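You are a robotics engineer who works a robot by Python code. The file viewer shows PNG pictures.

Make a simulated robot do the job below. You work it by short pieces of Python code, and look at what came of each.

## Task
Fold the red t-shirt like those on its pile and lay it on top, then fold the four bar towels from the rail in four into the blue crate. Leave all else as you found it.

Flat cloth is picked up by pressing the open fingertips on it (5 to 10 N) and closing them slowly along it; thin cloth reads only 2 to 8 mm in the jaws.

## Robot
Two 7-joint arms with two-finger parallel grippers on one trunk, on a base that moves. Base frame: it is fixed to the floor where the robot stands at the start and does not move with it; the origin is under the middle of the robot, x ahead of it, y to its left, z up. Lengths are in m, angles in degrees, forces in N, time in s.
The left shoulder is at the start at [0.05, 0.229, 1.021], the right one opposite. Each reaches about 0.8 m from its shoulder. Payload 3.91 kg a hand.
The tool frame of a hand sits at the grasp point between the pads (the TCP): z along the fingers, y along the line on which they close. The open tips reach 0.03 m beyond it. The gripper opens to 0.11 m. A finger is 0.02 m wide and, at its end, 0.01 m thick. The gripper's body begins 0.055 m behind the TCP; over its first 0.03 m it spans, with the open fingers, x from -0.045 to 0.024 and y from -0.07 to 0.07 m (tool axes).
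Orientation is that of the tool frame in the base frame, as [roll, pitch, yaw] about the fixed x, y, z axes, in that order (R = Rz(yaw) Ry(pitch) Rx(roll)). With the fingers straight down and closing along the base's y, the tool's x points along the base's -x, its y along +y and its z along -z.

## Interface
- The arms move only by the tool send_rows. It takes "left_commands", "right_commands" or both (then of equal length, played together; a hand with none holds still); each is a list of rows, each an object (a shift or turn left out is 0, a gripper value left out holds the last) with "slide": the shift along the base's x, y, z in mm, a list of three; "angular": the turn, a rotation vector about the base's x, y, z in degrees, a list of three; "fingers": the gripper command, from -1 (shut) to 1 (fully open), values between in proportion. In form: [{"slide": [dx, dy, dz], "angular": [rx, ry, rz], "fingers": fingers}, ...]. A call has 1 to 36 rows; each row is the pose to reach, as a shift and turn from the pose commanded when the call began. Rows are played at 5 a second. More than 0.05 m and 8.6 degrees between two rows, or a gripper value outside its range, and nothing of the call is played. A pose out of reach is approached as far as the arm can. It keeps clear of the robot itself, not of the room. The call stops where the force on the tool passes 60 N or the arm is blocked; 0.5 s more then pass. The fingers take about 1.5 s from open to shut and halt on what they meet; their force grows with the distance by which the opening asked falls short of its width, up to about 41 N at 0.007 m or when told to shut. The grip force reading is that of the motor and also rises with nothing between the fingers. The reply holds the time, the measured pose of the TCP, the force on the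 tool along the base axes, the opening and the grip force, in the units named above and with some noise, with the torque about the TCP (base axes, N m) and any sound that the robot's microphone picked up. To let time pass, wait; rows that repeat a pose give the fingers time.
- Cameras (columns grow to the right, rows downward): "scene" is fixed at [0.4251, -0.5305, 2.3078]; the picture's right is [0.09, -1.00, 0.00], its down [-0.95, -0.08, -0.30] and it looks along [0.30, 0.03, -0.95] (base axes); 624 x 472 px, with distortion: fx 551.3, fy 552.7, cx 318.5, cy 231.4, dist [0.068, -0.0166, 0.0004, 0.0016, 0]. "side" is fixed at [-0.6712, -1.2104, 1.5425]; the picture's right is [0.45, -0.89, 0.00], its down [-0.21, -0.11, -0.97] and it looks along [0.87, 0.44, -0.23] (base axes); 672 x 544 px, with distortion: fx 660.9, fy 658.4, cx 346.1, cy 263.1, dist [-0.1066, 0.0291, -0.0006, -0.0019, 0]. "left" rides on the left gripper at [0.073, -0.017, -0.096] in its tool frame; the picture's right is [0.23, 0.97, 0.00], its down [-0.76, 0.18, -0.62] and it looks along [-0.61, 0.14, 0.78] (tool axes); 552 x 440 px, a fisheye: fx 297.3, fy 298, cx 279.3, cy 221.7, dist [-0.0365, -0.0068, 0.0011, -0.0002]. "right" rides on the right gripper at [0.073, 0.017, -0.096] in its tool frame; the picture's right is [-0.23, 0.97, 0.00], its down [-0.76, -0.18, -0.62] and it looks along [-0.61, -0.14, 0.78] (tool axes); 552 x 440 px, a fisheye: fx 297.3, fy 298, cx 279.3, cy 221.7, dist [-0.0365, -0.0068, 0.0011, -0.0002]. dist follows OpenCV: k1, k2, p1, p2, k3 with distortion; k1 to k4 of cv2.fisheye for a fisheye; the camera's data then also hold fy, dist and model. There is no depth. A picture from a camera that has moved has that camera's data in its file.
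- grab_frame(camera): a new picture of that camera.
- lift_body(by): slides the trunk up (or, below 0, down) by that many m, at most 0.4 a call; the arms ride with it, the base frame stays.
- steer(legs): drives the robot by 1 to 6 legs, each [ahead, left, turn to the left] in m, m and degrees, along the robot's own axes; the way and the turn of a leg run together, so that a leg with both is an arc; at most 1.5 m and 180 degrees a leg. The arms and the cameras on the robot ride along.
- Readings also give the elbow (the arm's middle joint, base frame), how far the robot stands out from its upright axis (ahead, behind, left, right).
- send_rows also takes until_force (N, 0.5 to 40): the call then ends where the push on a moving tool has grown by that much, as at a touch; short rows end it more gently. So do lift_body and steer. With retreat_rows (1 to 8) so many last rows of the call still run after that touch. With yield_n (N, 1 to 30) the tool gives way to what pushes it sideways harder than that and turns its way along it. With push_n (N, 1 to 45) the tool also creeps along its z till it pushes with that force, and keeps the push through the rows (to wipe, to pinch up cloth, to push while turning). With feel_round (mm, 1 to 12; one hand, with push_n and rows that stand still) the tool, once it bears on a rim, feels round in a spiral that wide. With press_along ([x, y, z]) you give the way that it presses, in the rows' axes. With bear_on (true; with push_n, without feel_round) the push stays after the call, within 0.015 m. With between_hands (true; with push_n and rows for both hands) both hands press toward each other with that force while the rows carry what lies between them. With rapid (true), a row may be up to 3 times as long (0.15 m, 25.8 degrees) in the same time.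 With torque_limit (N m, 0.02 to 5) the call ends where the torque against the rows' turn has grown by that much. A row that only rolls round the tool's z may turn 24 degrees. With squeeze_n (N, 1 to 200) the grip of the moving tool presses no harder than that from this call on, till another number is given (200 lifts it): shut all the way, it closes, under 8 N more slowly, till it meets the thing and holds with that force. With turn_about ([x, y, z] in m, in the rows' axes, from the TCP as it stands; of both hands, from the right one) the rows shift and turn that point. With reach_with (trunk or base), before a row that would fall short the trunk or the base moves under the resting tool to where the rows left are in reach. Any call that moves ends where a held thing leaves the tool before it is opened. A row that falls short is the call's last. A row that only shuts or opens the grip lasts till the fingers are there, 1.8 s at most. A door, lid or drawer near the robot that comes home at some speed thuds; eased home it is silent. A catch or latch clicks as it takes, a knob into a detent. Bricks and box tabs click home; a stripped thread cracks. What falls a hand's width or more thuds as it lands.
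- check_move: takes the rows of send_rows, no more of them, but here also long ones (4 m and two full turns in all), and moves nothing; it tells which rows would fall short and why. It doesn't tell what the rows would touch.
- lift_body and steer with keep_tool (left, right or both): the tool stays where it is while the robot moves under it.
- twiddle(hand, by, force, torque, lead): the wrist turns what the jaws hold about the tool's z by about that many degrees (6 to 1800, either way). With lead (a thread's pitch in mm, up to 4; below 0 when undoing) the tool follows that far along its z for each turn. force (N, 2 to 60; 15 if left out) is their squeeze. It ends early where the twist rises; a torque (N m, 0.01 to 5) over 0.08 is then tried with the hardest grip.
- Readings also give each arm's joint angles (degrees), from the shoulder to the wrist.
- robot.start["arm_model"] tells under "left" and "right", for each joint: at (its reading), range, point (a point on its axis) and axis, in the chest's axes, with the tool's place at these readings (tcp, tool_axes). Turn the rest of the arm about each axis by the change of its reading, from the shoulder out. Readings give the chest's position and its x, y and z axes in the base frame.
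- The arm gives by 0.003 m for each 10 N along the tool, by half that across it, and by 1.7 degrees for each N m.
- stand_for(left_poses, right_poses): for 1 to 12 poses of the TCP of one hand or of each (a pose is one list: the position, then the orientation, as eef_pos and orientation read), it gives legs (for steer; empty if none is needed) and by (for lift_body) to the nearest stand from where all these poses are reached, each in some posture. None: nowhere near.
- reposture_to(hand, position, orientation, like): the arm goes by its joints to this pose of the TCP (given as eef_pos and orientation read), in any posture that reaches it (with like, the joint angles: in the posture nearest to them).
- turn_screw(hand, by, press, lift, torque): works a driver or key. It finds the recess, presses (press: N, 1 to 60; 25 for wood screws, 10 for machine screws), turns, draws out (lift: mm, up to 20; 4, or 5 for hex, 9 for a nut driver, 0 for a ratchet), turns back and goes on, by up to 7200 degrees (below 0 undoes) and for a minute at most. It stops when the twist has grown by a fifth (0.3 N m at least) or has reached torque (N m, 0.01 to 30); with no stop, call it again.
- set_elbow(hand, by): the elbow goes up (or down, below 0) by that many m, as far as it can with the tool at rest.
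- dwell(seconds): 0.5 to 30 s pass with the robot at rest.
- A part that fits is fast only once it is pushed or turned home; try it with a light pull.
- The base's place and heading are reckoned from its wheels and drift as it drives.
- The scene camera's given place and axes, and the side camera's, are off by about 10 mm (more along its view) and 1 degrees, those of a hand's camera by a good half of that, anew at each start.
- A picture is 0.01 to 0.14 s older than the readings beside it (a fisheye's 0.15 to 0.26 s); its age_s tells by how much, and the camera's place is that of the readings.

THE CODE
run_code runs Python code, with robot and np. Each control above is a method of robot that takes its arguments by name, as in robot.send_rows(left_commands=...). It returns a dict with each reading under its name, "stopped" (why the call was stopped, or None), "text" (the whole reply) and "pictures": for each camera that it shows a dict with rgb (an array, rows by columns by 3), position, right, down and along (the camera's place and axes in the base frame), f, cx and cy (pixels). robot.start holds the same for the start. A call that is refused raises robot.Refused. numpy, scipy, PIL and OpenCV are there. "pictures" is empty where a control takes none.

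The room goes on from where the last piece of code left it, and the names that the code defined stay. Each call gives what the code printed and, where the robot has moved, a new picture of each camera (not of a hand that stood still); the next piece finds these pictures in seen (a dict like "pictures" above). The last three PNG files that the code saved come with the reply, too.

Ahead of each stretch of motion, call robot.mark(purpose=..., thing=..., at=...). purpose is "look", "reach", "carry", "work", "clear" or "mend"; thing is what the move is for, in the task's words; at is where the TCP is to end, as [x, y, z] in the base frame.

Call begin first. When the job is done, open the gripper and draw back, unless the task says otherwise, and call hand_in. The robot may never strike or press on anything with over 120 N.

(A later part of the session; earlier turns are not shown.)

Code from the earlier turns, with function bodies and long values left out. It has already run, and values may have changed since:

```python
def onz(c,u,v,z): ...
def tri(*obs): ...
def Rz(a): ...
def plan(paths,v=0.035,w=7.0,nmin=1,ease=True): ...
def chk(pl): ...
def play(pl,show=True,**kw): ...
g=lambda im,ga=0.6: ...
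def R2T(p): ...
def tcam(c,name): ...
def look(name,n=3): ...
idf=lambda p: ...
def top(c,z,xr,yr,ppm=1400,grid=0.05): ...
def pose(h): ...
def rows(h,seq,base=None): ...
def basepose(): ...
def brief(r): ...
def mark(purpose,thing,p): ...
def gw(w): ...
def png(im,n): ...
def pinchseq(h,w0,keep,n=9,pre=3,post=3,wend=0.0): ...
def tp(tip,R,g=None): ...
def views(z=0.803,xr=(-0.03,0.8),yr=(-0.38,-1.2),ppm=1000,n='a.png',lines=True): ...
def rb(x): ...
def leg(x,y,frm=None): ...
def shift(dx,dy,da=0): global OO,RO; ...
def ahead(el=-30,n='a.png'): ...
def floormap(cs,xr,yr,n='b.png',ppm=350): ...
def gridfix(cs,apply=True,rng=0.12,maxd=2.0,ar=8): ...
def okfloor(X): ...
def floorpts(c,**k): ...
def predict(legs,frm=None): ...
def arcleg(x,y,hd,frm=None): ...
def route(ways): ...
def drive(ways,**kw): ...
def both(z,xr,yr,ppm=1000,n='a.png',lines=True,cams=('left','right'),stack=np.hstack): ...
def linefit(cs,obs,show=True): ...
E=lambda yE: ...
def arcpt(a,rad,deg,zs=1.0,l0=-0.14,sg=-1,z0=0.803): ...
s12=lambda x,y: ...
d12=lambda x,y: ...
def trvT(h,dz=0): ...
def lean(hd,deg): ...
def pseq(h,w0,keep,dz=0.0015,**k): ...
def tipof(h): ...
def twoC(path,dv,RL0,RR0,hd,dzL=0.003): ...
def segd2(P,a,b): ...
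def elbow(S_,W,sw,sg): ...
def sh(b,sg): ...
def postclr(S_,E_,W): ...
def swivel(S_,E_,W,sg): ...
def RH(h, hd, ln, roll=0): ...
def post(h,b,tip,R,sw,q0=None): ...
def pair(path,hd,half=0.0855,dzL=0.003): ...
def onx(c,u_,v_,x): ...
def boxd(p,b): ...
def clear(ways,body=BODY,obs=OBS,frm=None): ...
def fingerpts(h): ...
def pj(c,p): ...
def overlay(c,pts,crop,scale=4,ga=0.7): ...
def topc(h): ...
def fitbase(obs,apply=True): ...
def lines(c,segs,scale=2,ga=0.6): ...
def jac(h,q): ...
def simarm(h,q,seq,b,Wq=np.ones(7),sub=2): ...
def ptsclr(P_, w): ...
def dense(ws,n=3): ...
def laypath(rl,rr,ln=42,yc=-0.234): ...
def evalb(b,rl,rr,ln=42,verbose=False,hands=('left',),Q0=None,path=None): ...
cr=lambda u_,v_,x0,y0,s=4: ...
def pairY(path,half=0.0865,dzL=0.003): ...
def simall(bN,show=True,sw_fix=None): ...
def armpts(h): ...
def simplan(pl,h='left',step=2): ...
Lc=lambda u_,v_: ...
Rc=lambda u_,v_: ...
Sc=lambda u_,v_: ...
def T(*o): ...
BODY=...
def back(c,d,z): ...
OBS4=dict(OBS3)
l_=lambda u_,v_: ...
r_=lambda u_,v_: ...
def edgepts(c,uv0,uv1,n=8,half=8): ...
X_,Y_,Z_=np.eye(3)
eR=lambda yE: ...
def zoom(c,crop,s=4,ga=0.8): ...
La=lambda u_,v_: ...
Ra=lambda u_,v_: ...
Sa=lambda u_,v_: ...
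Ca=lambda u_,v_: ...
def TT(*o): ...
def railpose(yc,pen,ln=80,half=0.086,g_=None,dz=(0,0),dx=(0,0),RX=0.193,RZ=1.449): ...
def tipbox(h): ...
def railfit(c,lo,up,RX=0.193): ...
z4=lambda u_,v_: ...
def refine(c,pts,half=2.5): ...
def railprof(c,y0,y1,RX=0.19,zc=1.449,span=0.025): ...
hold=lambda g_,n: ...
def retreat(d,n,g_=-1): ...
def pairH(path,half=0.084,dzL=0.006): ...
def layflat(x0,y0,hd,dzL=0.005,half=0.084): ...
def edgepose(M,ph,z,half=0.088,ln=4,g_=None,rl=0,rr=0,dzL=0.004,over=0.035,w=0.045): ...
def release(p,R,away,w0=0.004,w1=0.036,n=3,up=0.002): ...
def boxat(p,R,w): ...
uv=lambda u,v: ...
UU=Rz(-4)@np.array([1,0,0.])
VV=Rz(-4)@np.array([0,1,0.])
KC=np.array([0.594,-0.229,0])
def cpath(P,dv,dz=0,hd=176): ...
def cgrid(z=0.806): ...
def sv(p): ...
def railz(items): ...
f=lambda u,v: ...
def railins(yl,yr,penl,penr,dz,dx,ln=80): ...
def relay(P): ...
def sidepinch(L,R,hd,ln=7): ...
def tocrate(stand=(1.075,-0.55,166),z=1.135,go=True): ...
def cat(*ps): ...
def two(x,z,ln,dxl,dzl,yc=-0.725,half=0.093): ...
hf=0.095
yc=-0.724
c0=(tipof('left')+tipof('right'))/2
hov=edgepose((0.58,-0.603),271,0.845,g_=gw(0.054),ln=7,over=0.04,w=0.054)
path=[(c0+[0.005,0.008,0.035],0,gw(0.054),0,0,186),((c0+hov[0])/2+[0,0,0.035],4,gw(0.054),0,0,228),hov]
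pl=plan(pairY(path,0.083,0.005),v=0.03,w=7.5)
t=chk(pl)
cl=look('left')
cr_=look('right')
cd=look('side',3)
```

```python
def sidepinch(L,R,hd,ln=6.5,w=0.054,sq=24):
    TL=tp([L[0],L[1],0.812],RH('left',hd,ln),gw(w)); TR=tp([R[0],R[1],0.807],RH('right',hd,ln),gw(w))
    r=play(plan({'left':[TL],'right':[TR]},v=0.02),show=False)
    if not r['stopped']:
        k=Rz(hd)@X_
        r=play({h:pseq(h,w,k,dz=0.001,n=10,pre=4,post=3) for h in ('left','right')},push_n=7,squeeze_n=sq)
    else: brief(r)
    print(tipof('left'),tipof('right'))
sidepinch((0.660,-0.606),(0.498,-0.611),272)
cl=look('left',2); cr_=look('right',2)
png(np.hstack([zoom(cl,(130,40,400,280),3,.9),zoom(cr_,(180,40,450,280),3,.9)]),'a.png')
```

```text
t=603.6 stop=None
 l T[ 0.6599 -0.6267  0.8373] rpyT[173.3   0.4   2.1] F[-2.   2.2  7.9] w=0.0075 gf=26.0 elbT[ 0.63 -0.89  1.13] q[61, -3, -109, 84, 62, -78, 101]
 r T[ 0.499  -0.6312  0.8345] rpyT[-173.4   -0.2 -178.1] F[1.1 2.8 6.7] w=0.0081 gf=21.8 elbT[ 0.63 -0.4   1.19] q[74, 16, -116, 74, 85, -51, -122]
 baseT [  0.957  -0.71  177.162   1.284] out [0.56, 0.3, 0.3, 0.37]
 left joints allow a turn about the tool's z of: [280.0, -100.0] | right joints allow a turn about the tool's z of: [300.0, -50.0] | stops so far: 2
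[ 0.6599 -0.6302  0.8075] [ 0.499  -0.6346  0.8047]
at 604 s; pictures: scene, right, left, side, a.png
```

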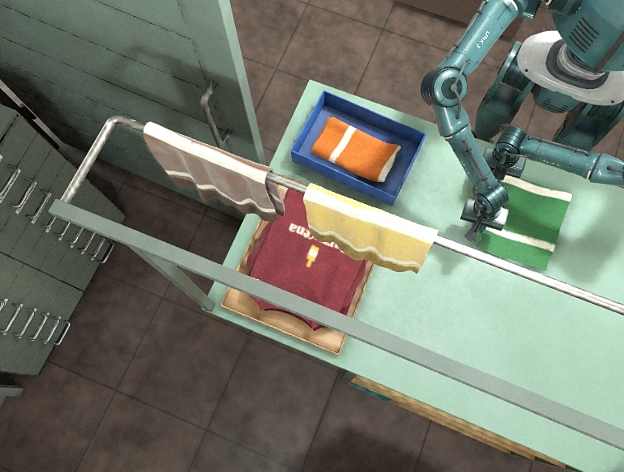

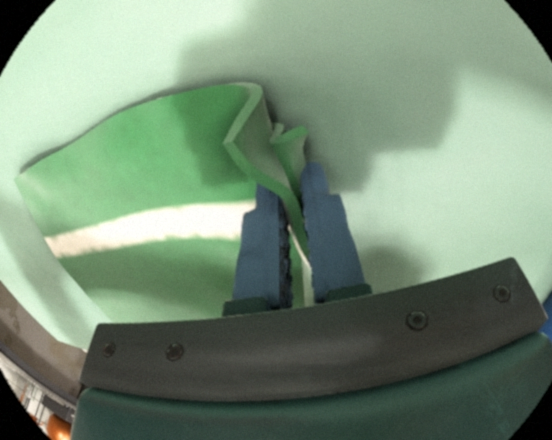

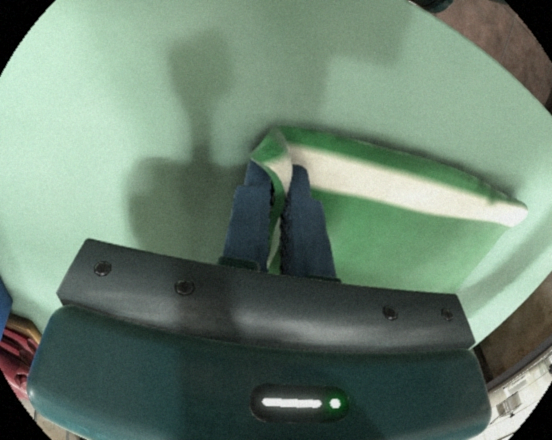

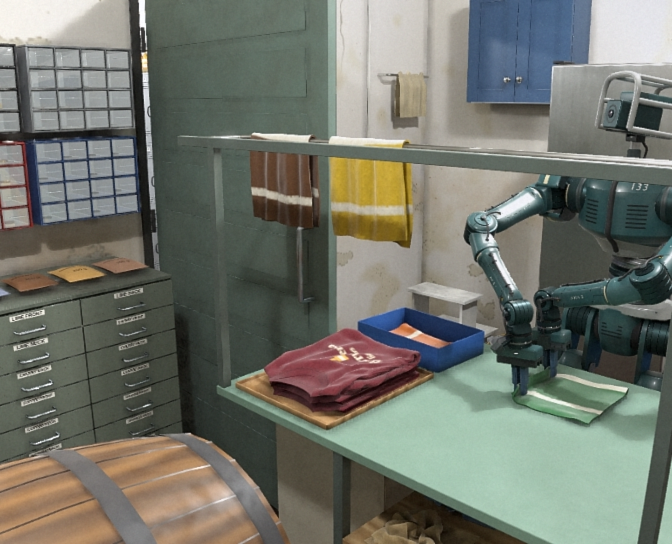

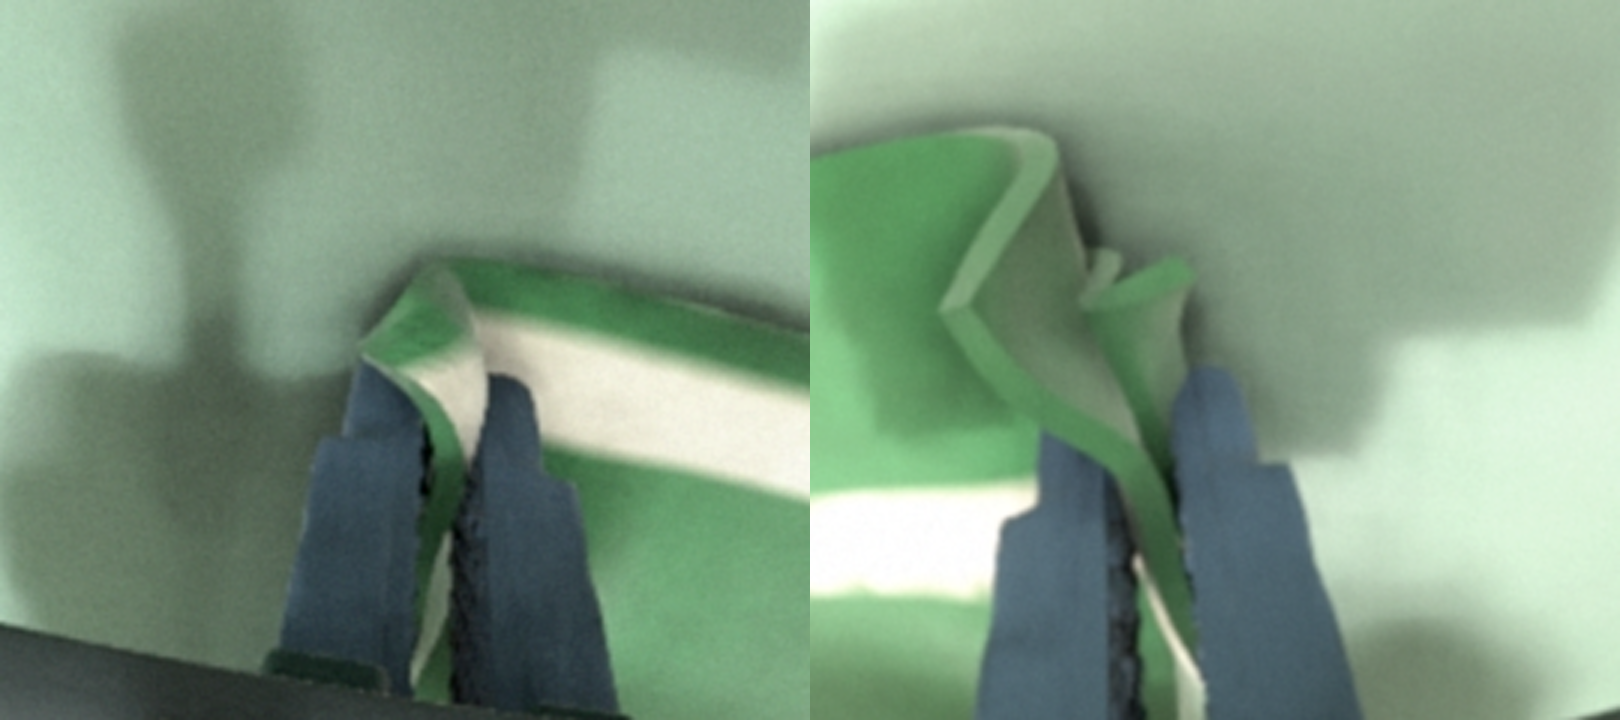

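```python
mark('carry','green bar towel',(0.66,-0.32,1.165))
r=play(plan({h:[(pose(h)[0]+[0,-0.012,0.085],pose(h)[1],None)] for h in ('left','right')},v=0.02))
cl=look('left',2); cr_=look('right',2); cd=look('side',3)
png(np.hstack([zoom(cl,(130,40,400,280),3,.9),zoom(cr_,(180,40,450,280),3,.9)]),'a.png'); png(zoom(cd,(485,325,650,440),7,0.8),'b.png')
```

```text
t=605.1 stop=None
 l T[ 0.6604 -0.6403  0.9195] rpyT[173.2   0.4   1.9] F[-0.4  0.4 -0.3] w=0.0066 gf=24.1 elbT[ 0.61 -0.91  1.17] q[69, 1, -103, 98, 68, -87, 106]
 r T[ 0.4994 -0.6448  0.9167] rpyT[-173.5   -0.1 -178. ] F[ 0.4  0.8 -0.6] w=0.0069 gf=21.3 elbT[ 0.62 -0.38  1.24] q[83, 18, -113, 85, 88, -58, -117]
 baseT [  0.956  -0.71  177.162   1.283] out [0.56, 0.3, 0.3, 0.38]
 left joints allow a turn about the tool's z of: [280.0, -90.0] | right joints allow a turn about the tool's z of: [290.0, -50.0] | stops so far: 2
at 605 s; pictures: scene, right, left, side, a.png, b.png
```

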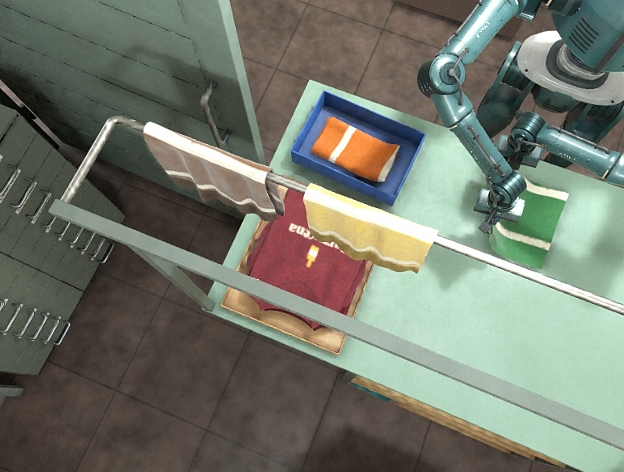

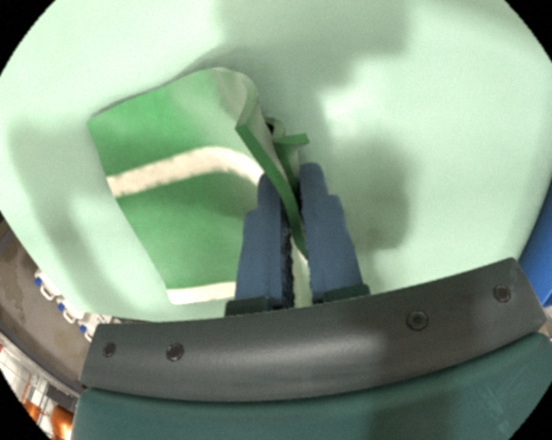

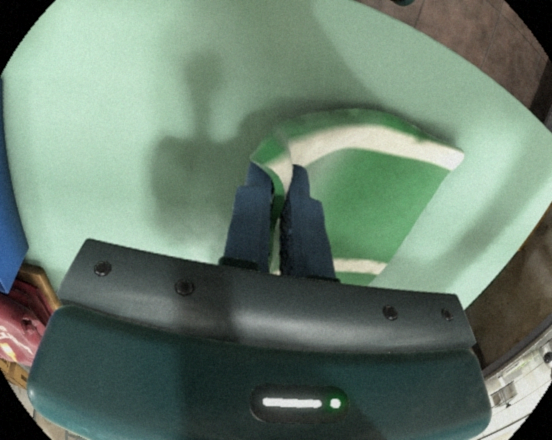

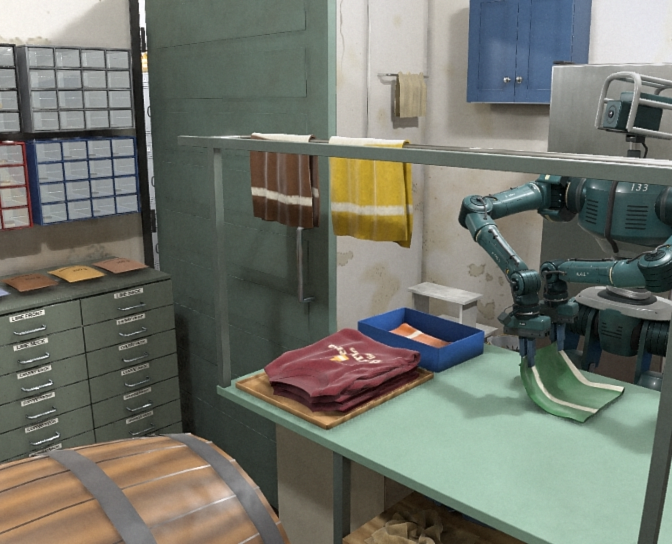

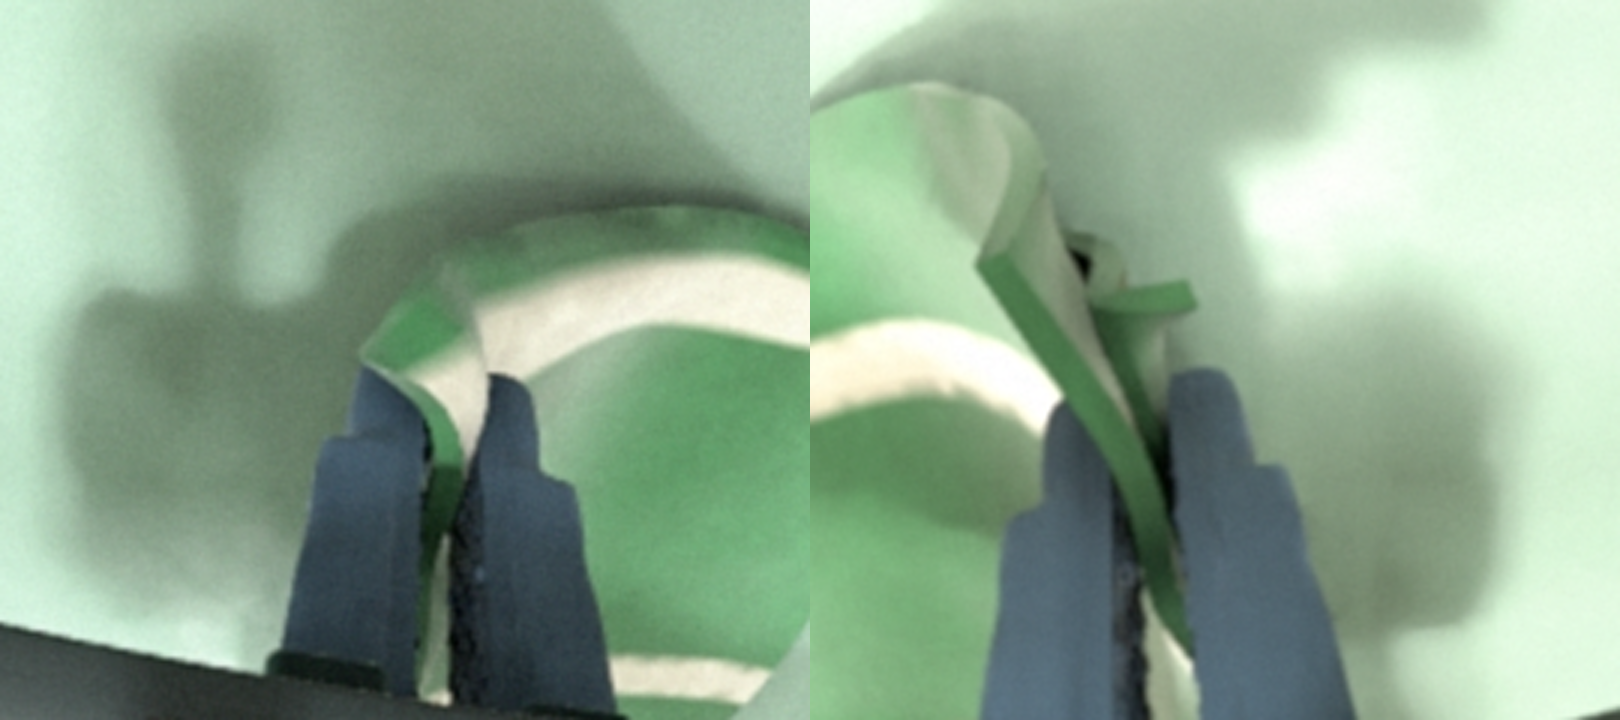

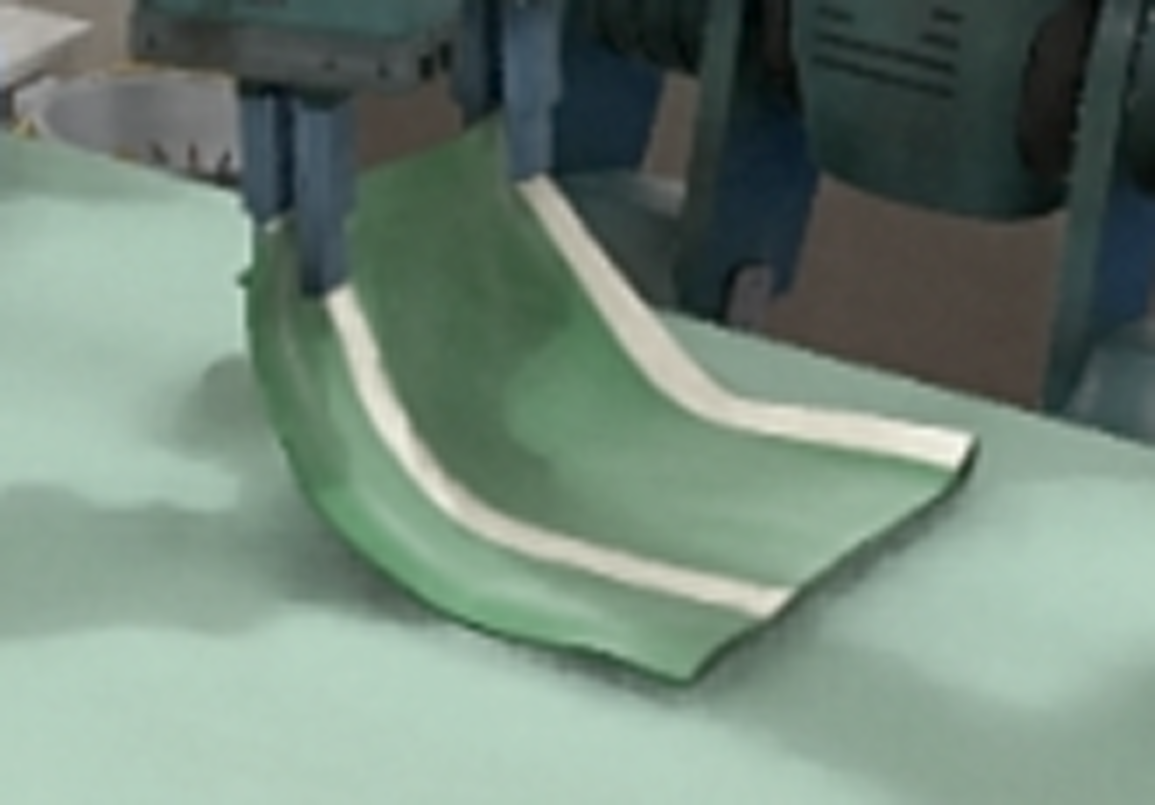

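```python
def tocrate(stand=(1.075,-0.55,166),z=1.135,go=True):
    L_,R_=tipof('left'),tipof('right'); c0=(L_+R_)/2; d=L_-R_; half=np.linalg.norm(d[:2])/2; hd0=(np.degrees(np.arctan2(d[1],d[0]))-90)%360
    b=basepose(); tgt=KC+UU*0.07
    rel=Rz(stand[2]).T@(tgt-[stand[0],stand[1],0]); ce=np.array([b[0],b[1],z])+Rz(b[2])@rel; he=(b[2]+176-stand[2])%360
    path=[(np.r_[c0[0]-0.01,c0[1]+0.01,1.0],9,None,hd0-14),((c0*0.55+ce*0.45)*[1,1,0]+[0,0,z-0.035],9,None,(hd0+he)/2),(ce,5,None,he)]
    pl=plan(pairH(path,half,0.004),v=0.033,w=7.0); t=chk(pl); print(c0,half,ce,he,len(pl['left']),t)
    clear([stand],BODY[:1],OBS4)
    if go and t.startswith('every'):
        r=play(pl,show=False); print(r['stopped'],r['left_gripper_width'],r['right_gripper_width'])
        if not r['stopped'] and min(r['left_gripper_width'],r['right_gripper_width'])>0.0056: r=drive([stand])
        else: brief(r)
    return half
half=tocrate()
cl=look('left'); cr_=look('right'); cd=look('side',3)
png(lines(cl,cgrid(0.82),2),'a.png'); png(lines(cr_,cgrid(0.817),2),'b.png'); png(zoom(cd,(340,230,520,380),6,0.8),'c.png')
```

```text
[ 0.5799 -0.646   0.8883] 0.08046998559002523 [ 0.4913 -0.4796  1.135 ] 187.16245228976163 16 every row is in reach
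(1.075, -0.55, 166) [ -0.09  -0.18 -11.16] {'legF': (0.138, 0), 'ped': (0.017, 0), 'handle': (0.073, 0)}
None 0.0066 0.0069
[[-0.094, -0.176, -11.162]]
odo vs commanded [ 0.002 -0.001  0.178]
t=611.5 stop=None
 l T[ 0.6597 -0.3114  1.1685] rpyT[175.4  -0.3 -94.1] F[ 0.6  2.3 -0.5] w=0.0066 gf=23.4 elbT[ 0.7  -0.61  1.32] q[96, -11, -84, 64, 88, -97, -5]
 r T[ 0.6709 -0.1513  1.1644] rpyT[-174.9   -0.1   86. ] F[-0.2 -1.9 -0.6] w=0.0069 gf=21.3 elbT[ 0.96 -0.04  1.36] q[114, 55, -110, 98, 101, -84, -59]
 baseT [  1.073  -0.549 165.822   1.284] out [0.54, 0.3, 0.3, 0.54]
 stops so far: 2
at 613 s; pictures: scene, right, left, side, a.png, b.png, c.png
```

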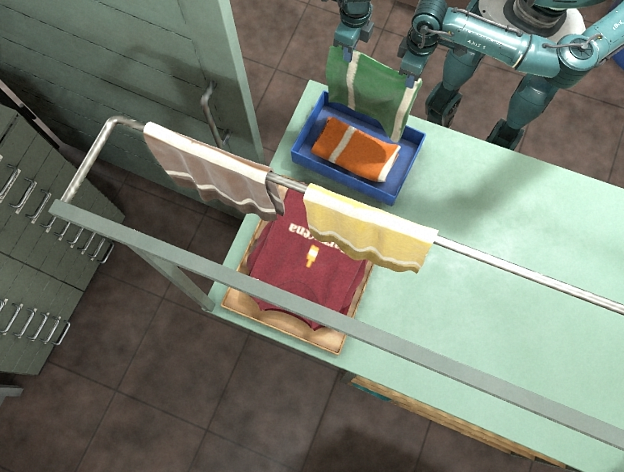

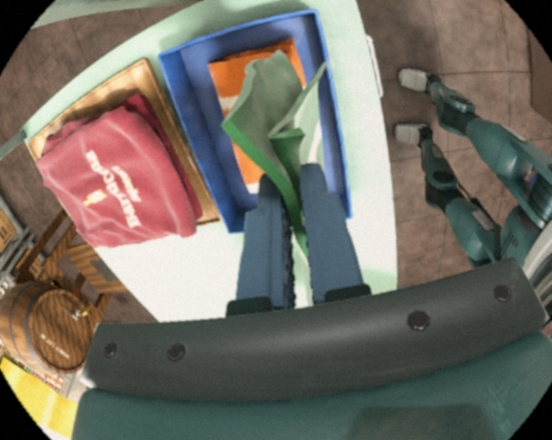

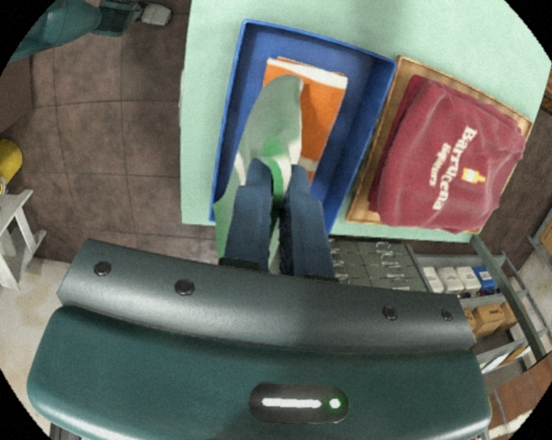

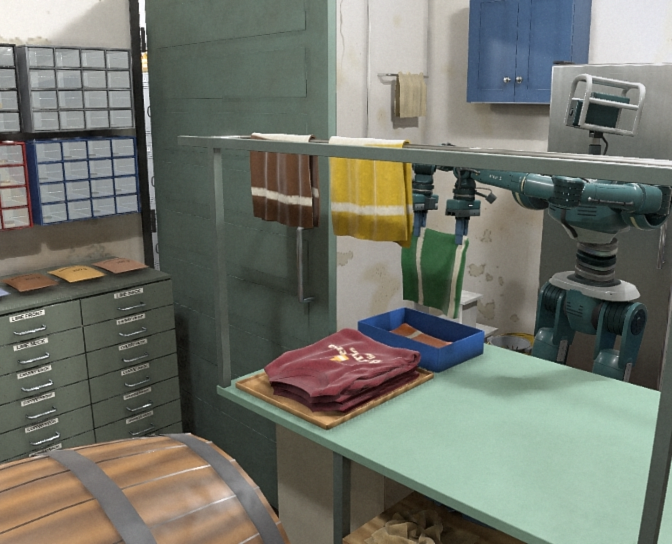

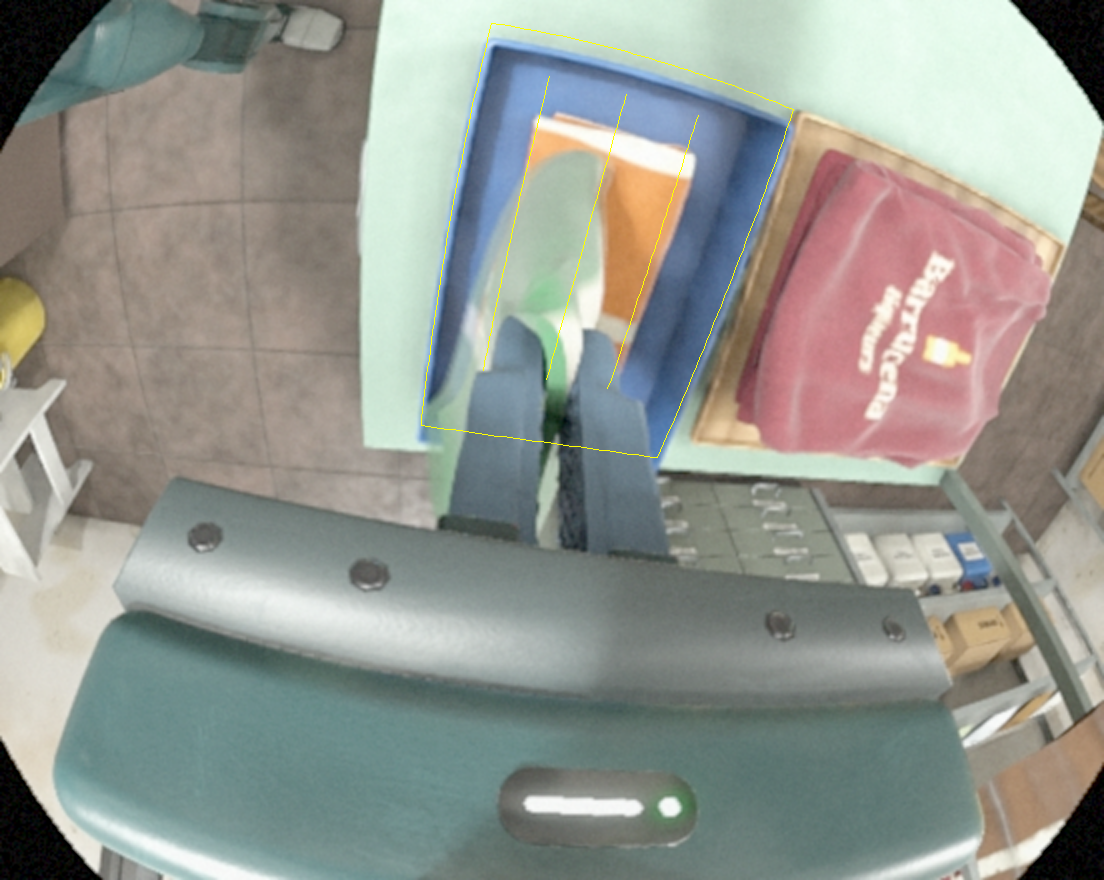

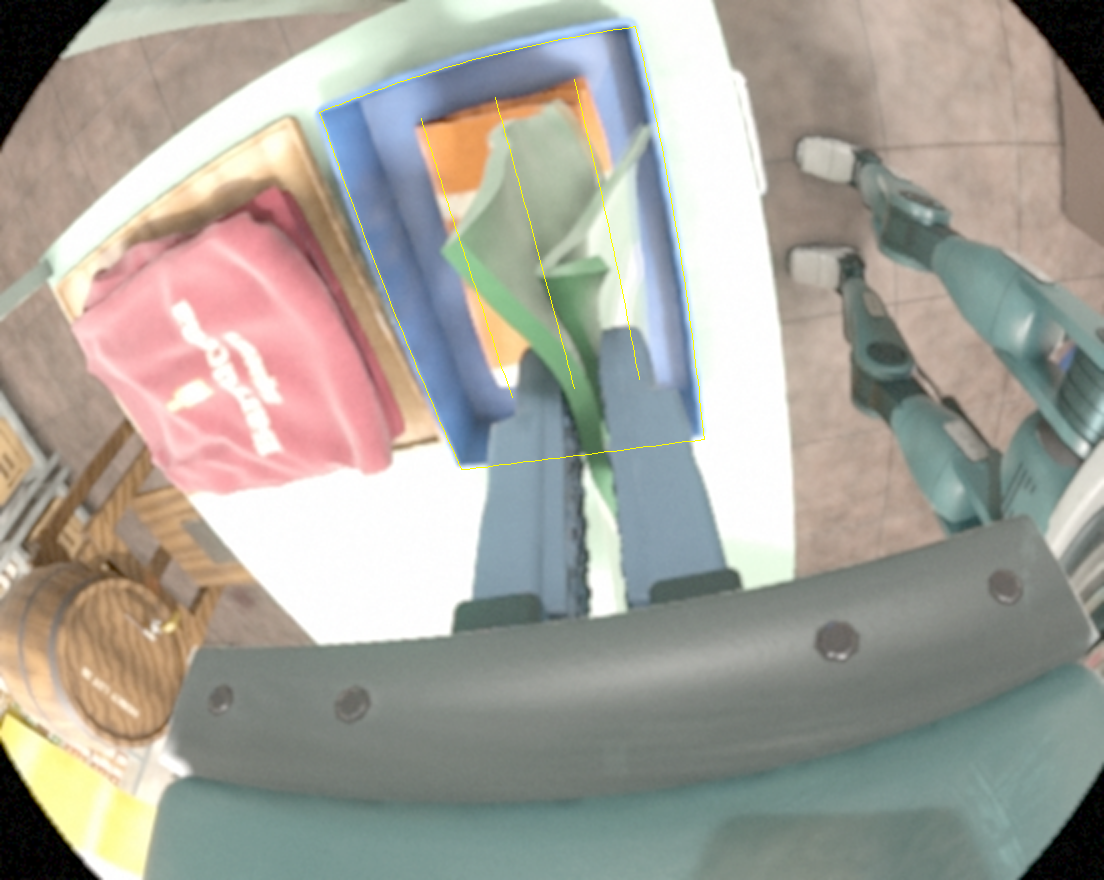

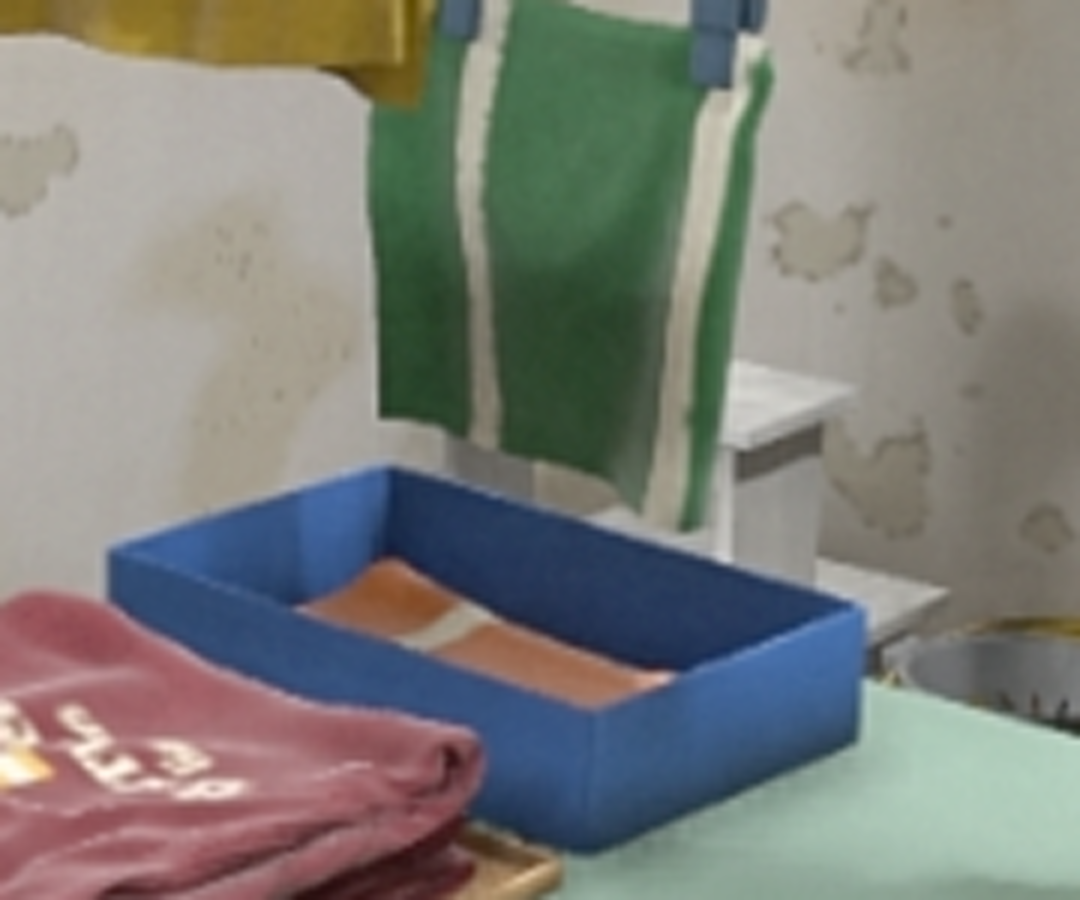

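```python
S=lambda u,v:(340+u/6-0.5,230+v/6-0.5)
print('tips',onx(cd,*S(460,38),0.664),onx(cd,*S(712,86),0.652),tipof('right'),tipof('left'))
for nm,o in (('N corner R',[(cd,*S(380,417)),(cr_,*uv(560,103))]),('fold corner',[(cd,*S(690,530)),(cl,*uv(590,152))]),('fold corner2',[(cd,*S(650,520)),(cl,*uv(600,165))])):
    X,e=tri(*o); print(nm,sv(X),np.round(e,3))
print('F corner',sv(onz(cr_,*uv(651,125),0.925)),sv(onz(cr_,*uv(560,103),0.925)),sv(onz(cl,*uv(590,152),0.925)),sv(onz(cl,*uv(475,310),0.925)))
cs=look('scene',3); png(zoom(cs,(300,20,450,160),6,0.8),'a.png')
```

```text
tips [ 0.664  -0.1543  1.1321] [ 0.652  -0.3178  1.1326] [ 0.6682 -0.151   1.1345] [ 0.6572 -0.3114  1.1386]
N corner R [0.0553 0.1229 0.9182] [0.001 0.001]
fold corner [ 0.035  -0.0982  0.9143] [0.005 0.005]
fold corner2 [ 0.0247 -0.0875  0.9177] [0. 0.]
F corner [0.1003 0.1029 0.925 ] [0.0552 0.1244 0.925 ] [ 0.0341 -0.0956  0.925 ] [0.0802 0.0195 0.925 ]
at 613 s; pictures: a.png
```

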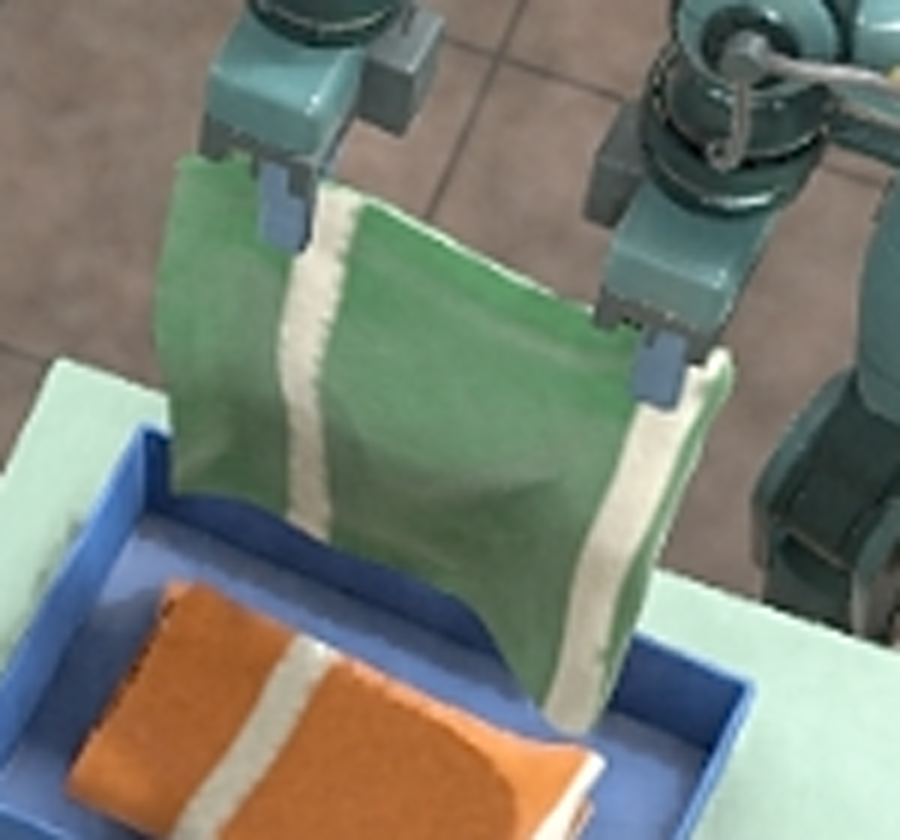

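```python
shift(0,-0.007,0)
def cp2(P): return [(KC+UU*s+VV*dv+[0,0,z],ln,None,hd) for s,dv,z,ln,hd in P]
P=[(0.058,-0.005,1.09,2,181),(0.072,-0.005,1.04,0,186),(0.04,-0.005,1.026,3,181),(0.0,-0.005,0.987,9,177),(-0.035,-0.005,0.94,15,176)]
pl=plan(pairH(cp2(P),0.0805,0.004),v=0.02,w=4); t=chk(pl); print(len(pl['left']),t)
mark('work','green bar towel: fold into the blue crate',pl['left'][-1][0])
if t.startswith('every'): r=play(pl)
cl=look('left'); cr_=look('right'); cs=look('scene')
png(lines(cl,cgrid(0.826),2),'a.png'); png(lines(cr_,cgrid(0.822),2),'b.png'); png(zoom(cs,(280,60,450,220),6,0.8),'c.png')
```

```text
15 every row is in reach
t=616.8 stop=None
 l T[ 0.5619 -0.311   0.9732] rpyT[165.2   0.1 -94. ] F[ 0.5  2.9 -0.7] w=0.0066 gf=23.4 elbT[ 0.72 -0.59  1.22] q[78, -18, -98, 38, 72, -73, -19]
 r T[ 0.5721 -0.1527  0.97  ] rpyT[-165.5    0.2   86.1] F[ 0.2 -2.7 -0.9] w=0.0066 gf=24.3 elbT[ 0.89 -0.08  1.27] q[88, 40, -113, 75, 88, -54, -63]
 baseT [  1.074  -0.555 165.822   1.285] out [0.63, 0.3, 0.3, 0.49]
 left joints allow a turn about the tool's z of: [150.0, -190.0] | right joints allow a turn about the tool's z of: [230.0, -110.0] | stops so far: 2
at 617 s; pictures: scene, right, left, side, a.png, b.png, c.png
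```

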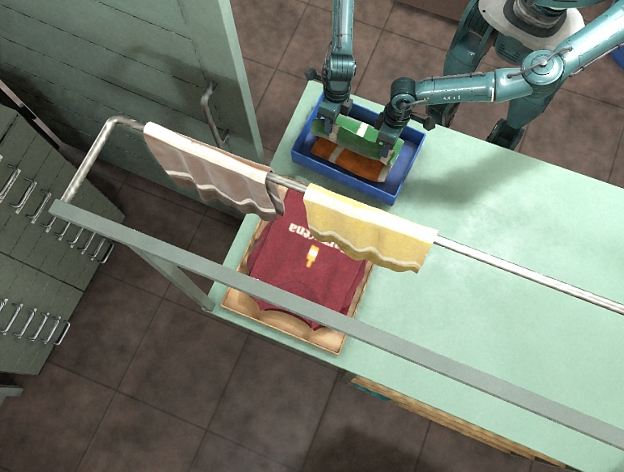

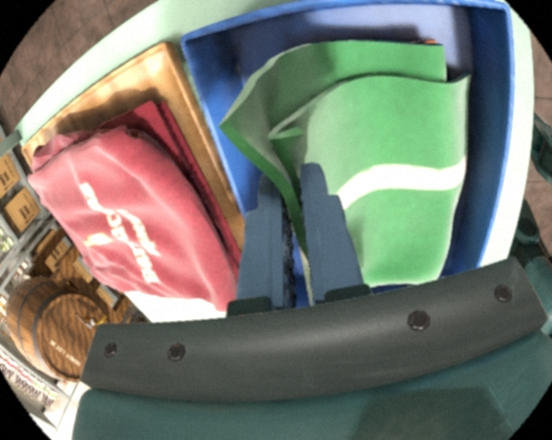

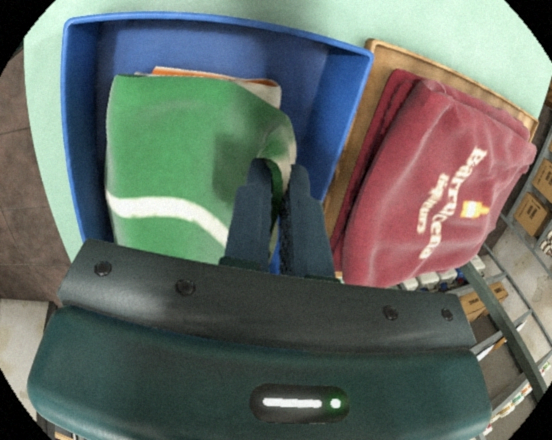

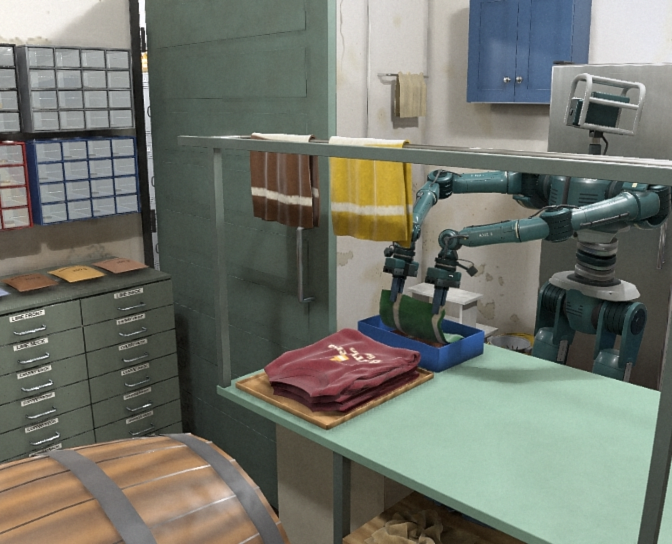

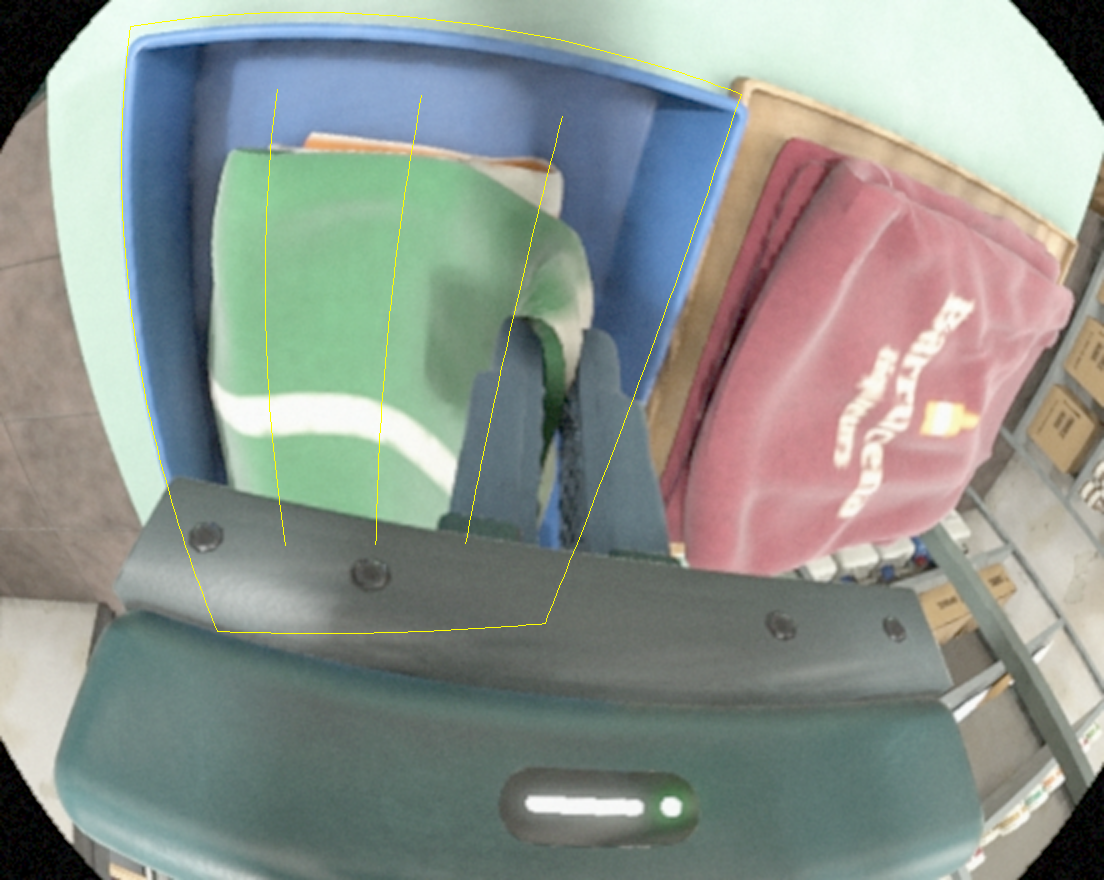

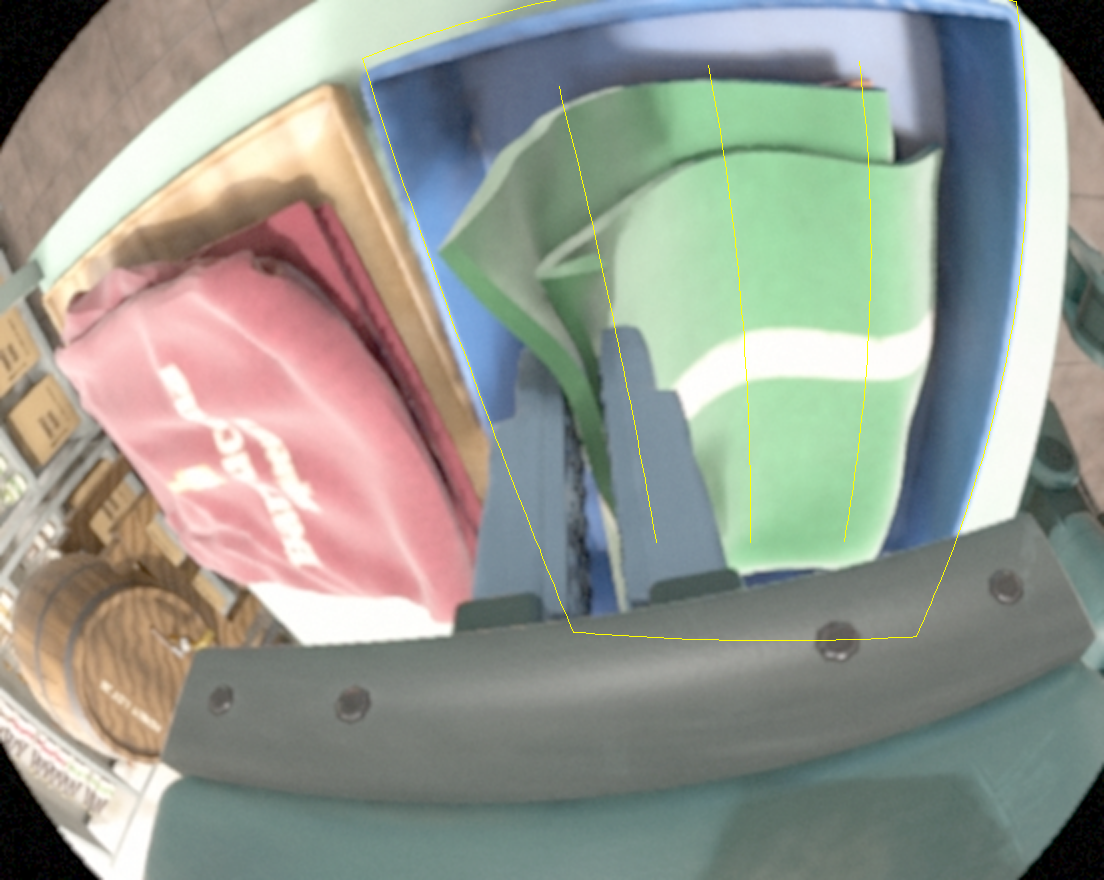

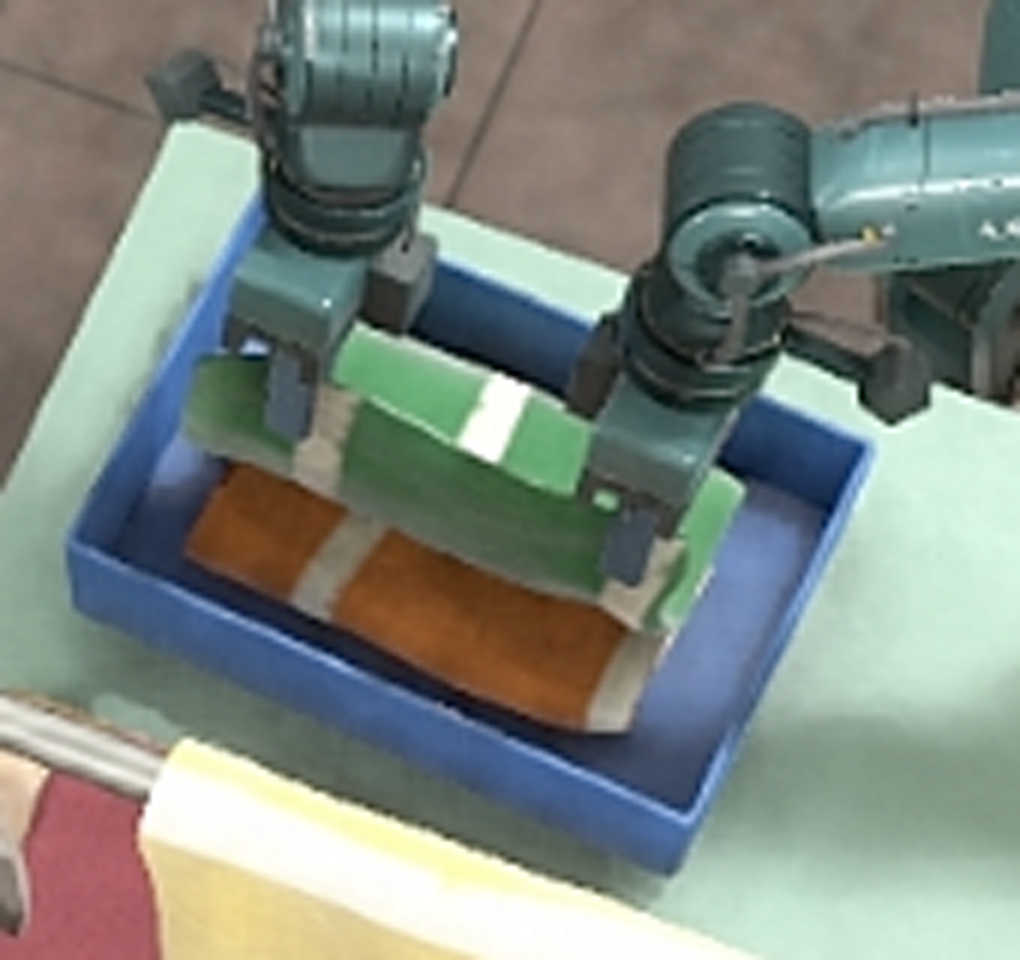

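```python
P=[(-0.054,-0.005,0.945,22,176),(-0.045,-0.005,0.918,21,176),(-0.022,-0.004,0.897,19,176)]
pl=plan(pairH(cp2(P),0.0805,0.004),v=0.014,w=4); t=chk(pl); print(len(pl['left']),t)
if t.startswith('every'): r=play(pl)
cl=look('left'); cr_=look('right')
png(lines(cl,cgrid(0.826),2),'a.png'); png(lines(cr_,cgrid(0.822),2),'b.png')
```

```text
7 every row is in reach
t=618.7 stop=None
 l T[ 0.576  -0.3124  0.9297] rpyT[160.9   0.2 -94.2] F[0.6 4.  0.2] w=0.0066 gf=23.0 elbT[ 0.73 -0.59  1.2 ] q[73, -17, -103, 42, 65, -68, -12]
 r T[ 0.5864 -0.1532  0.9254] rpyT[-160.4   -0.2   86.1] F[-0.1 -3.6 -1.2] w=0.0066 gf=24.0 elbT[ 0.9  -0.07  1.25] q[85, 42, -116, 79, 78, -43, -54]
 baseT [  1.073  -0.555 165.822   1.285] out [0.61, 0.3, 0.3, 0.5]
 left joints allow a turn about the tool's z of: [160.0, -190.0] | right joints allow a turn about the tool's z of: [230.0, -120.0] | stops so far: 2
at 619 s; pictures: scene, right, left, side, a.png, b.png
```

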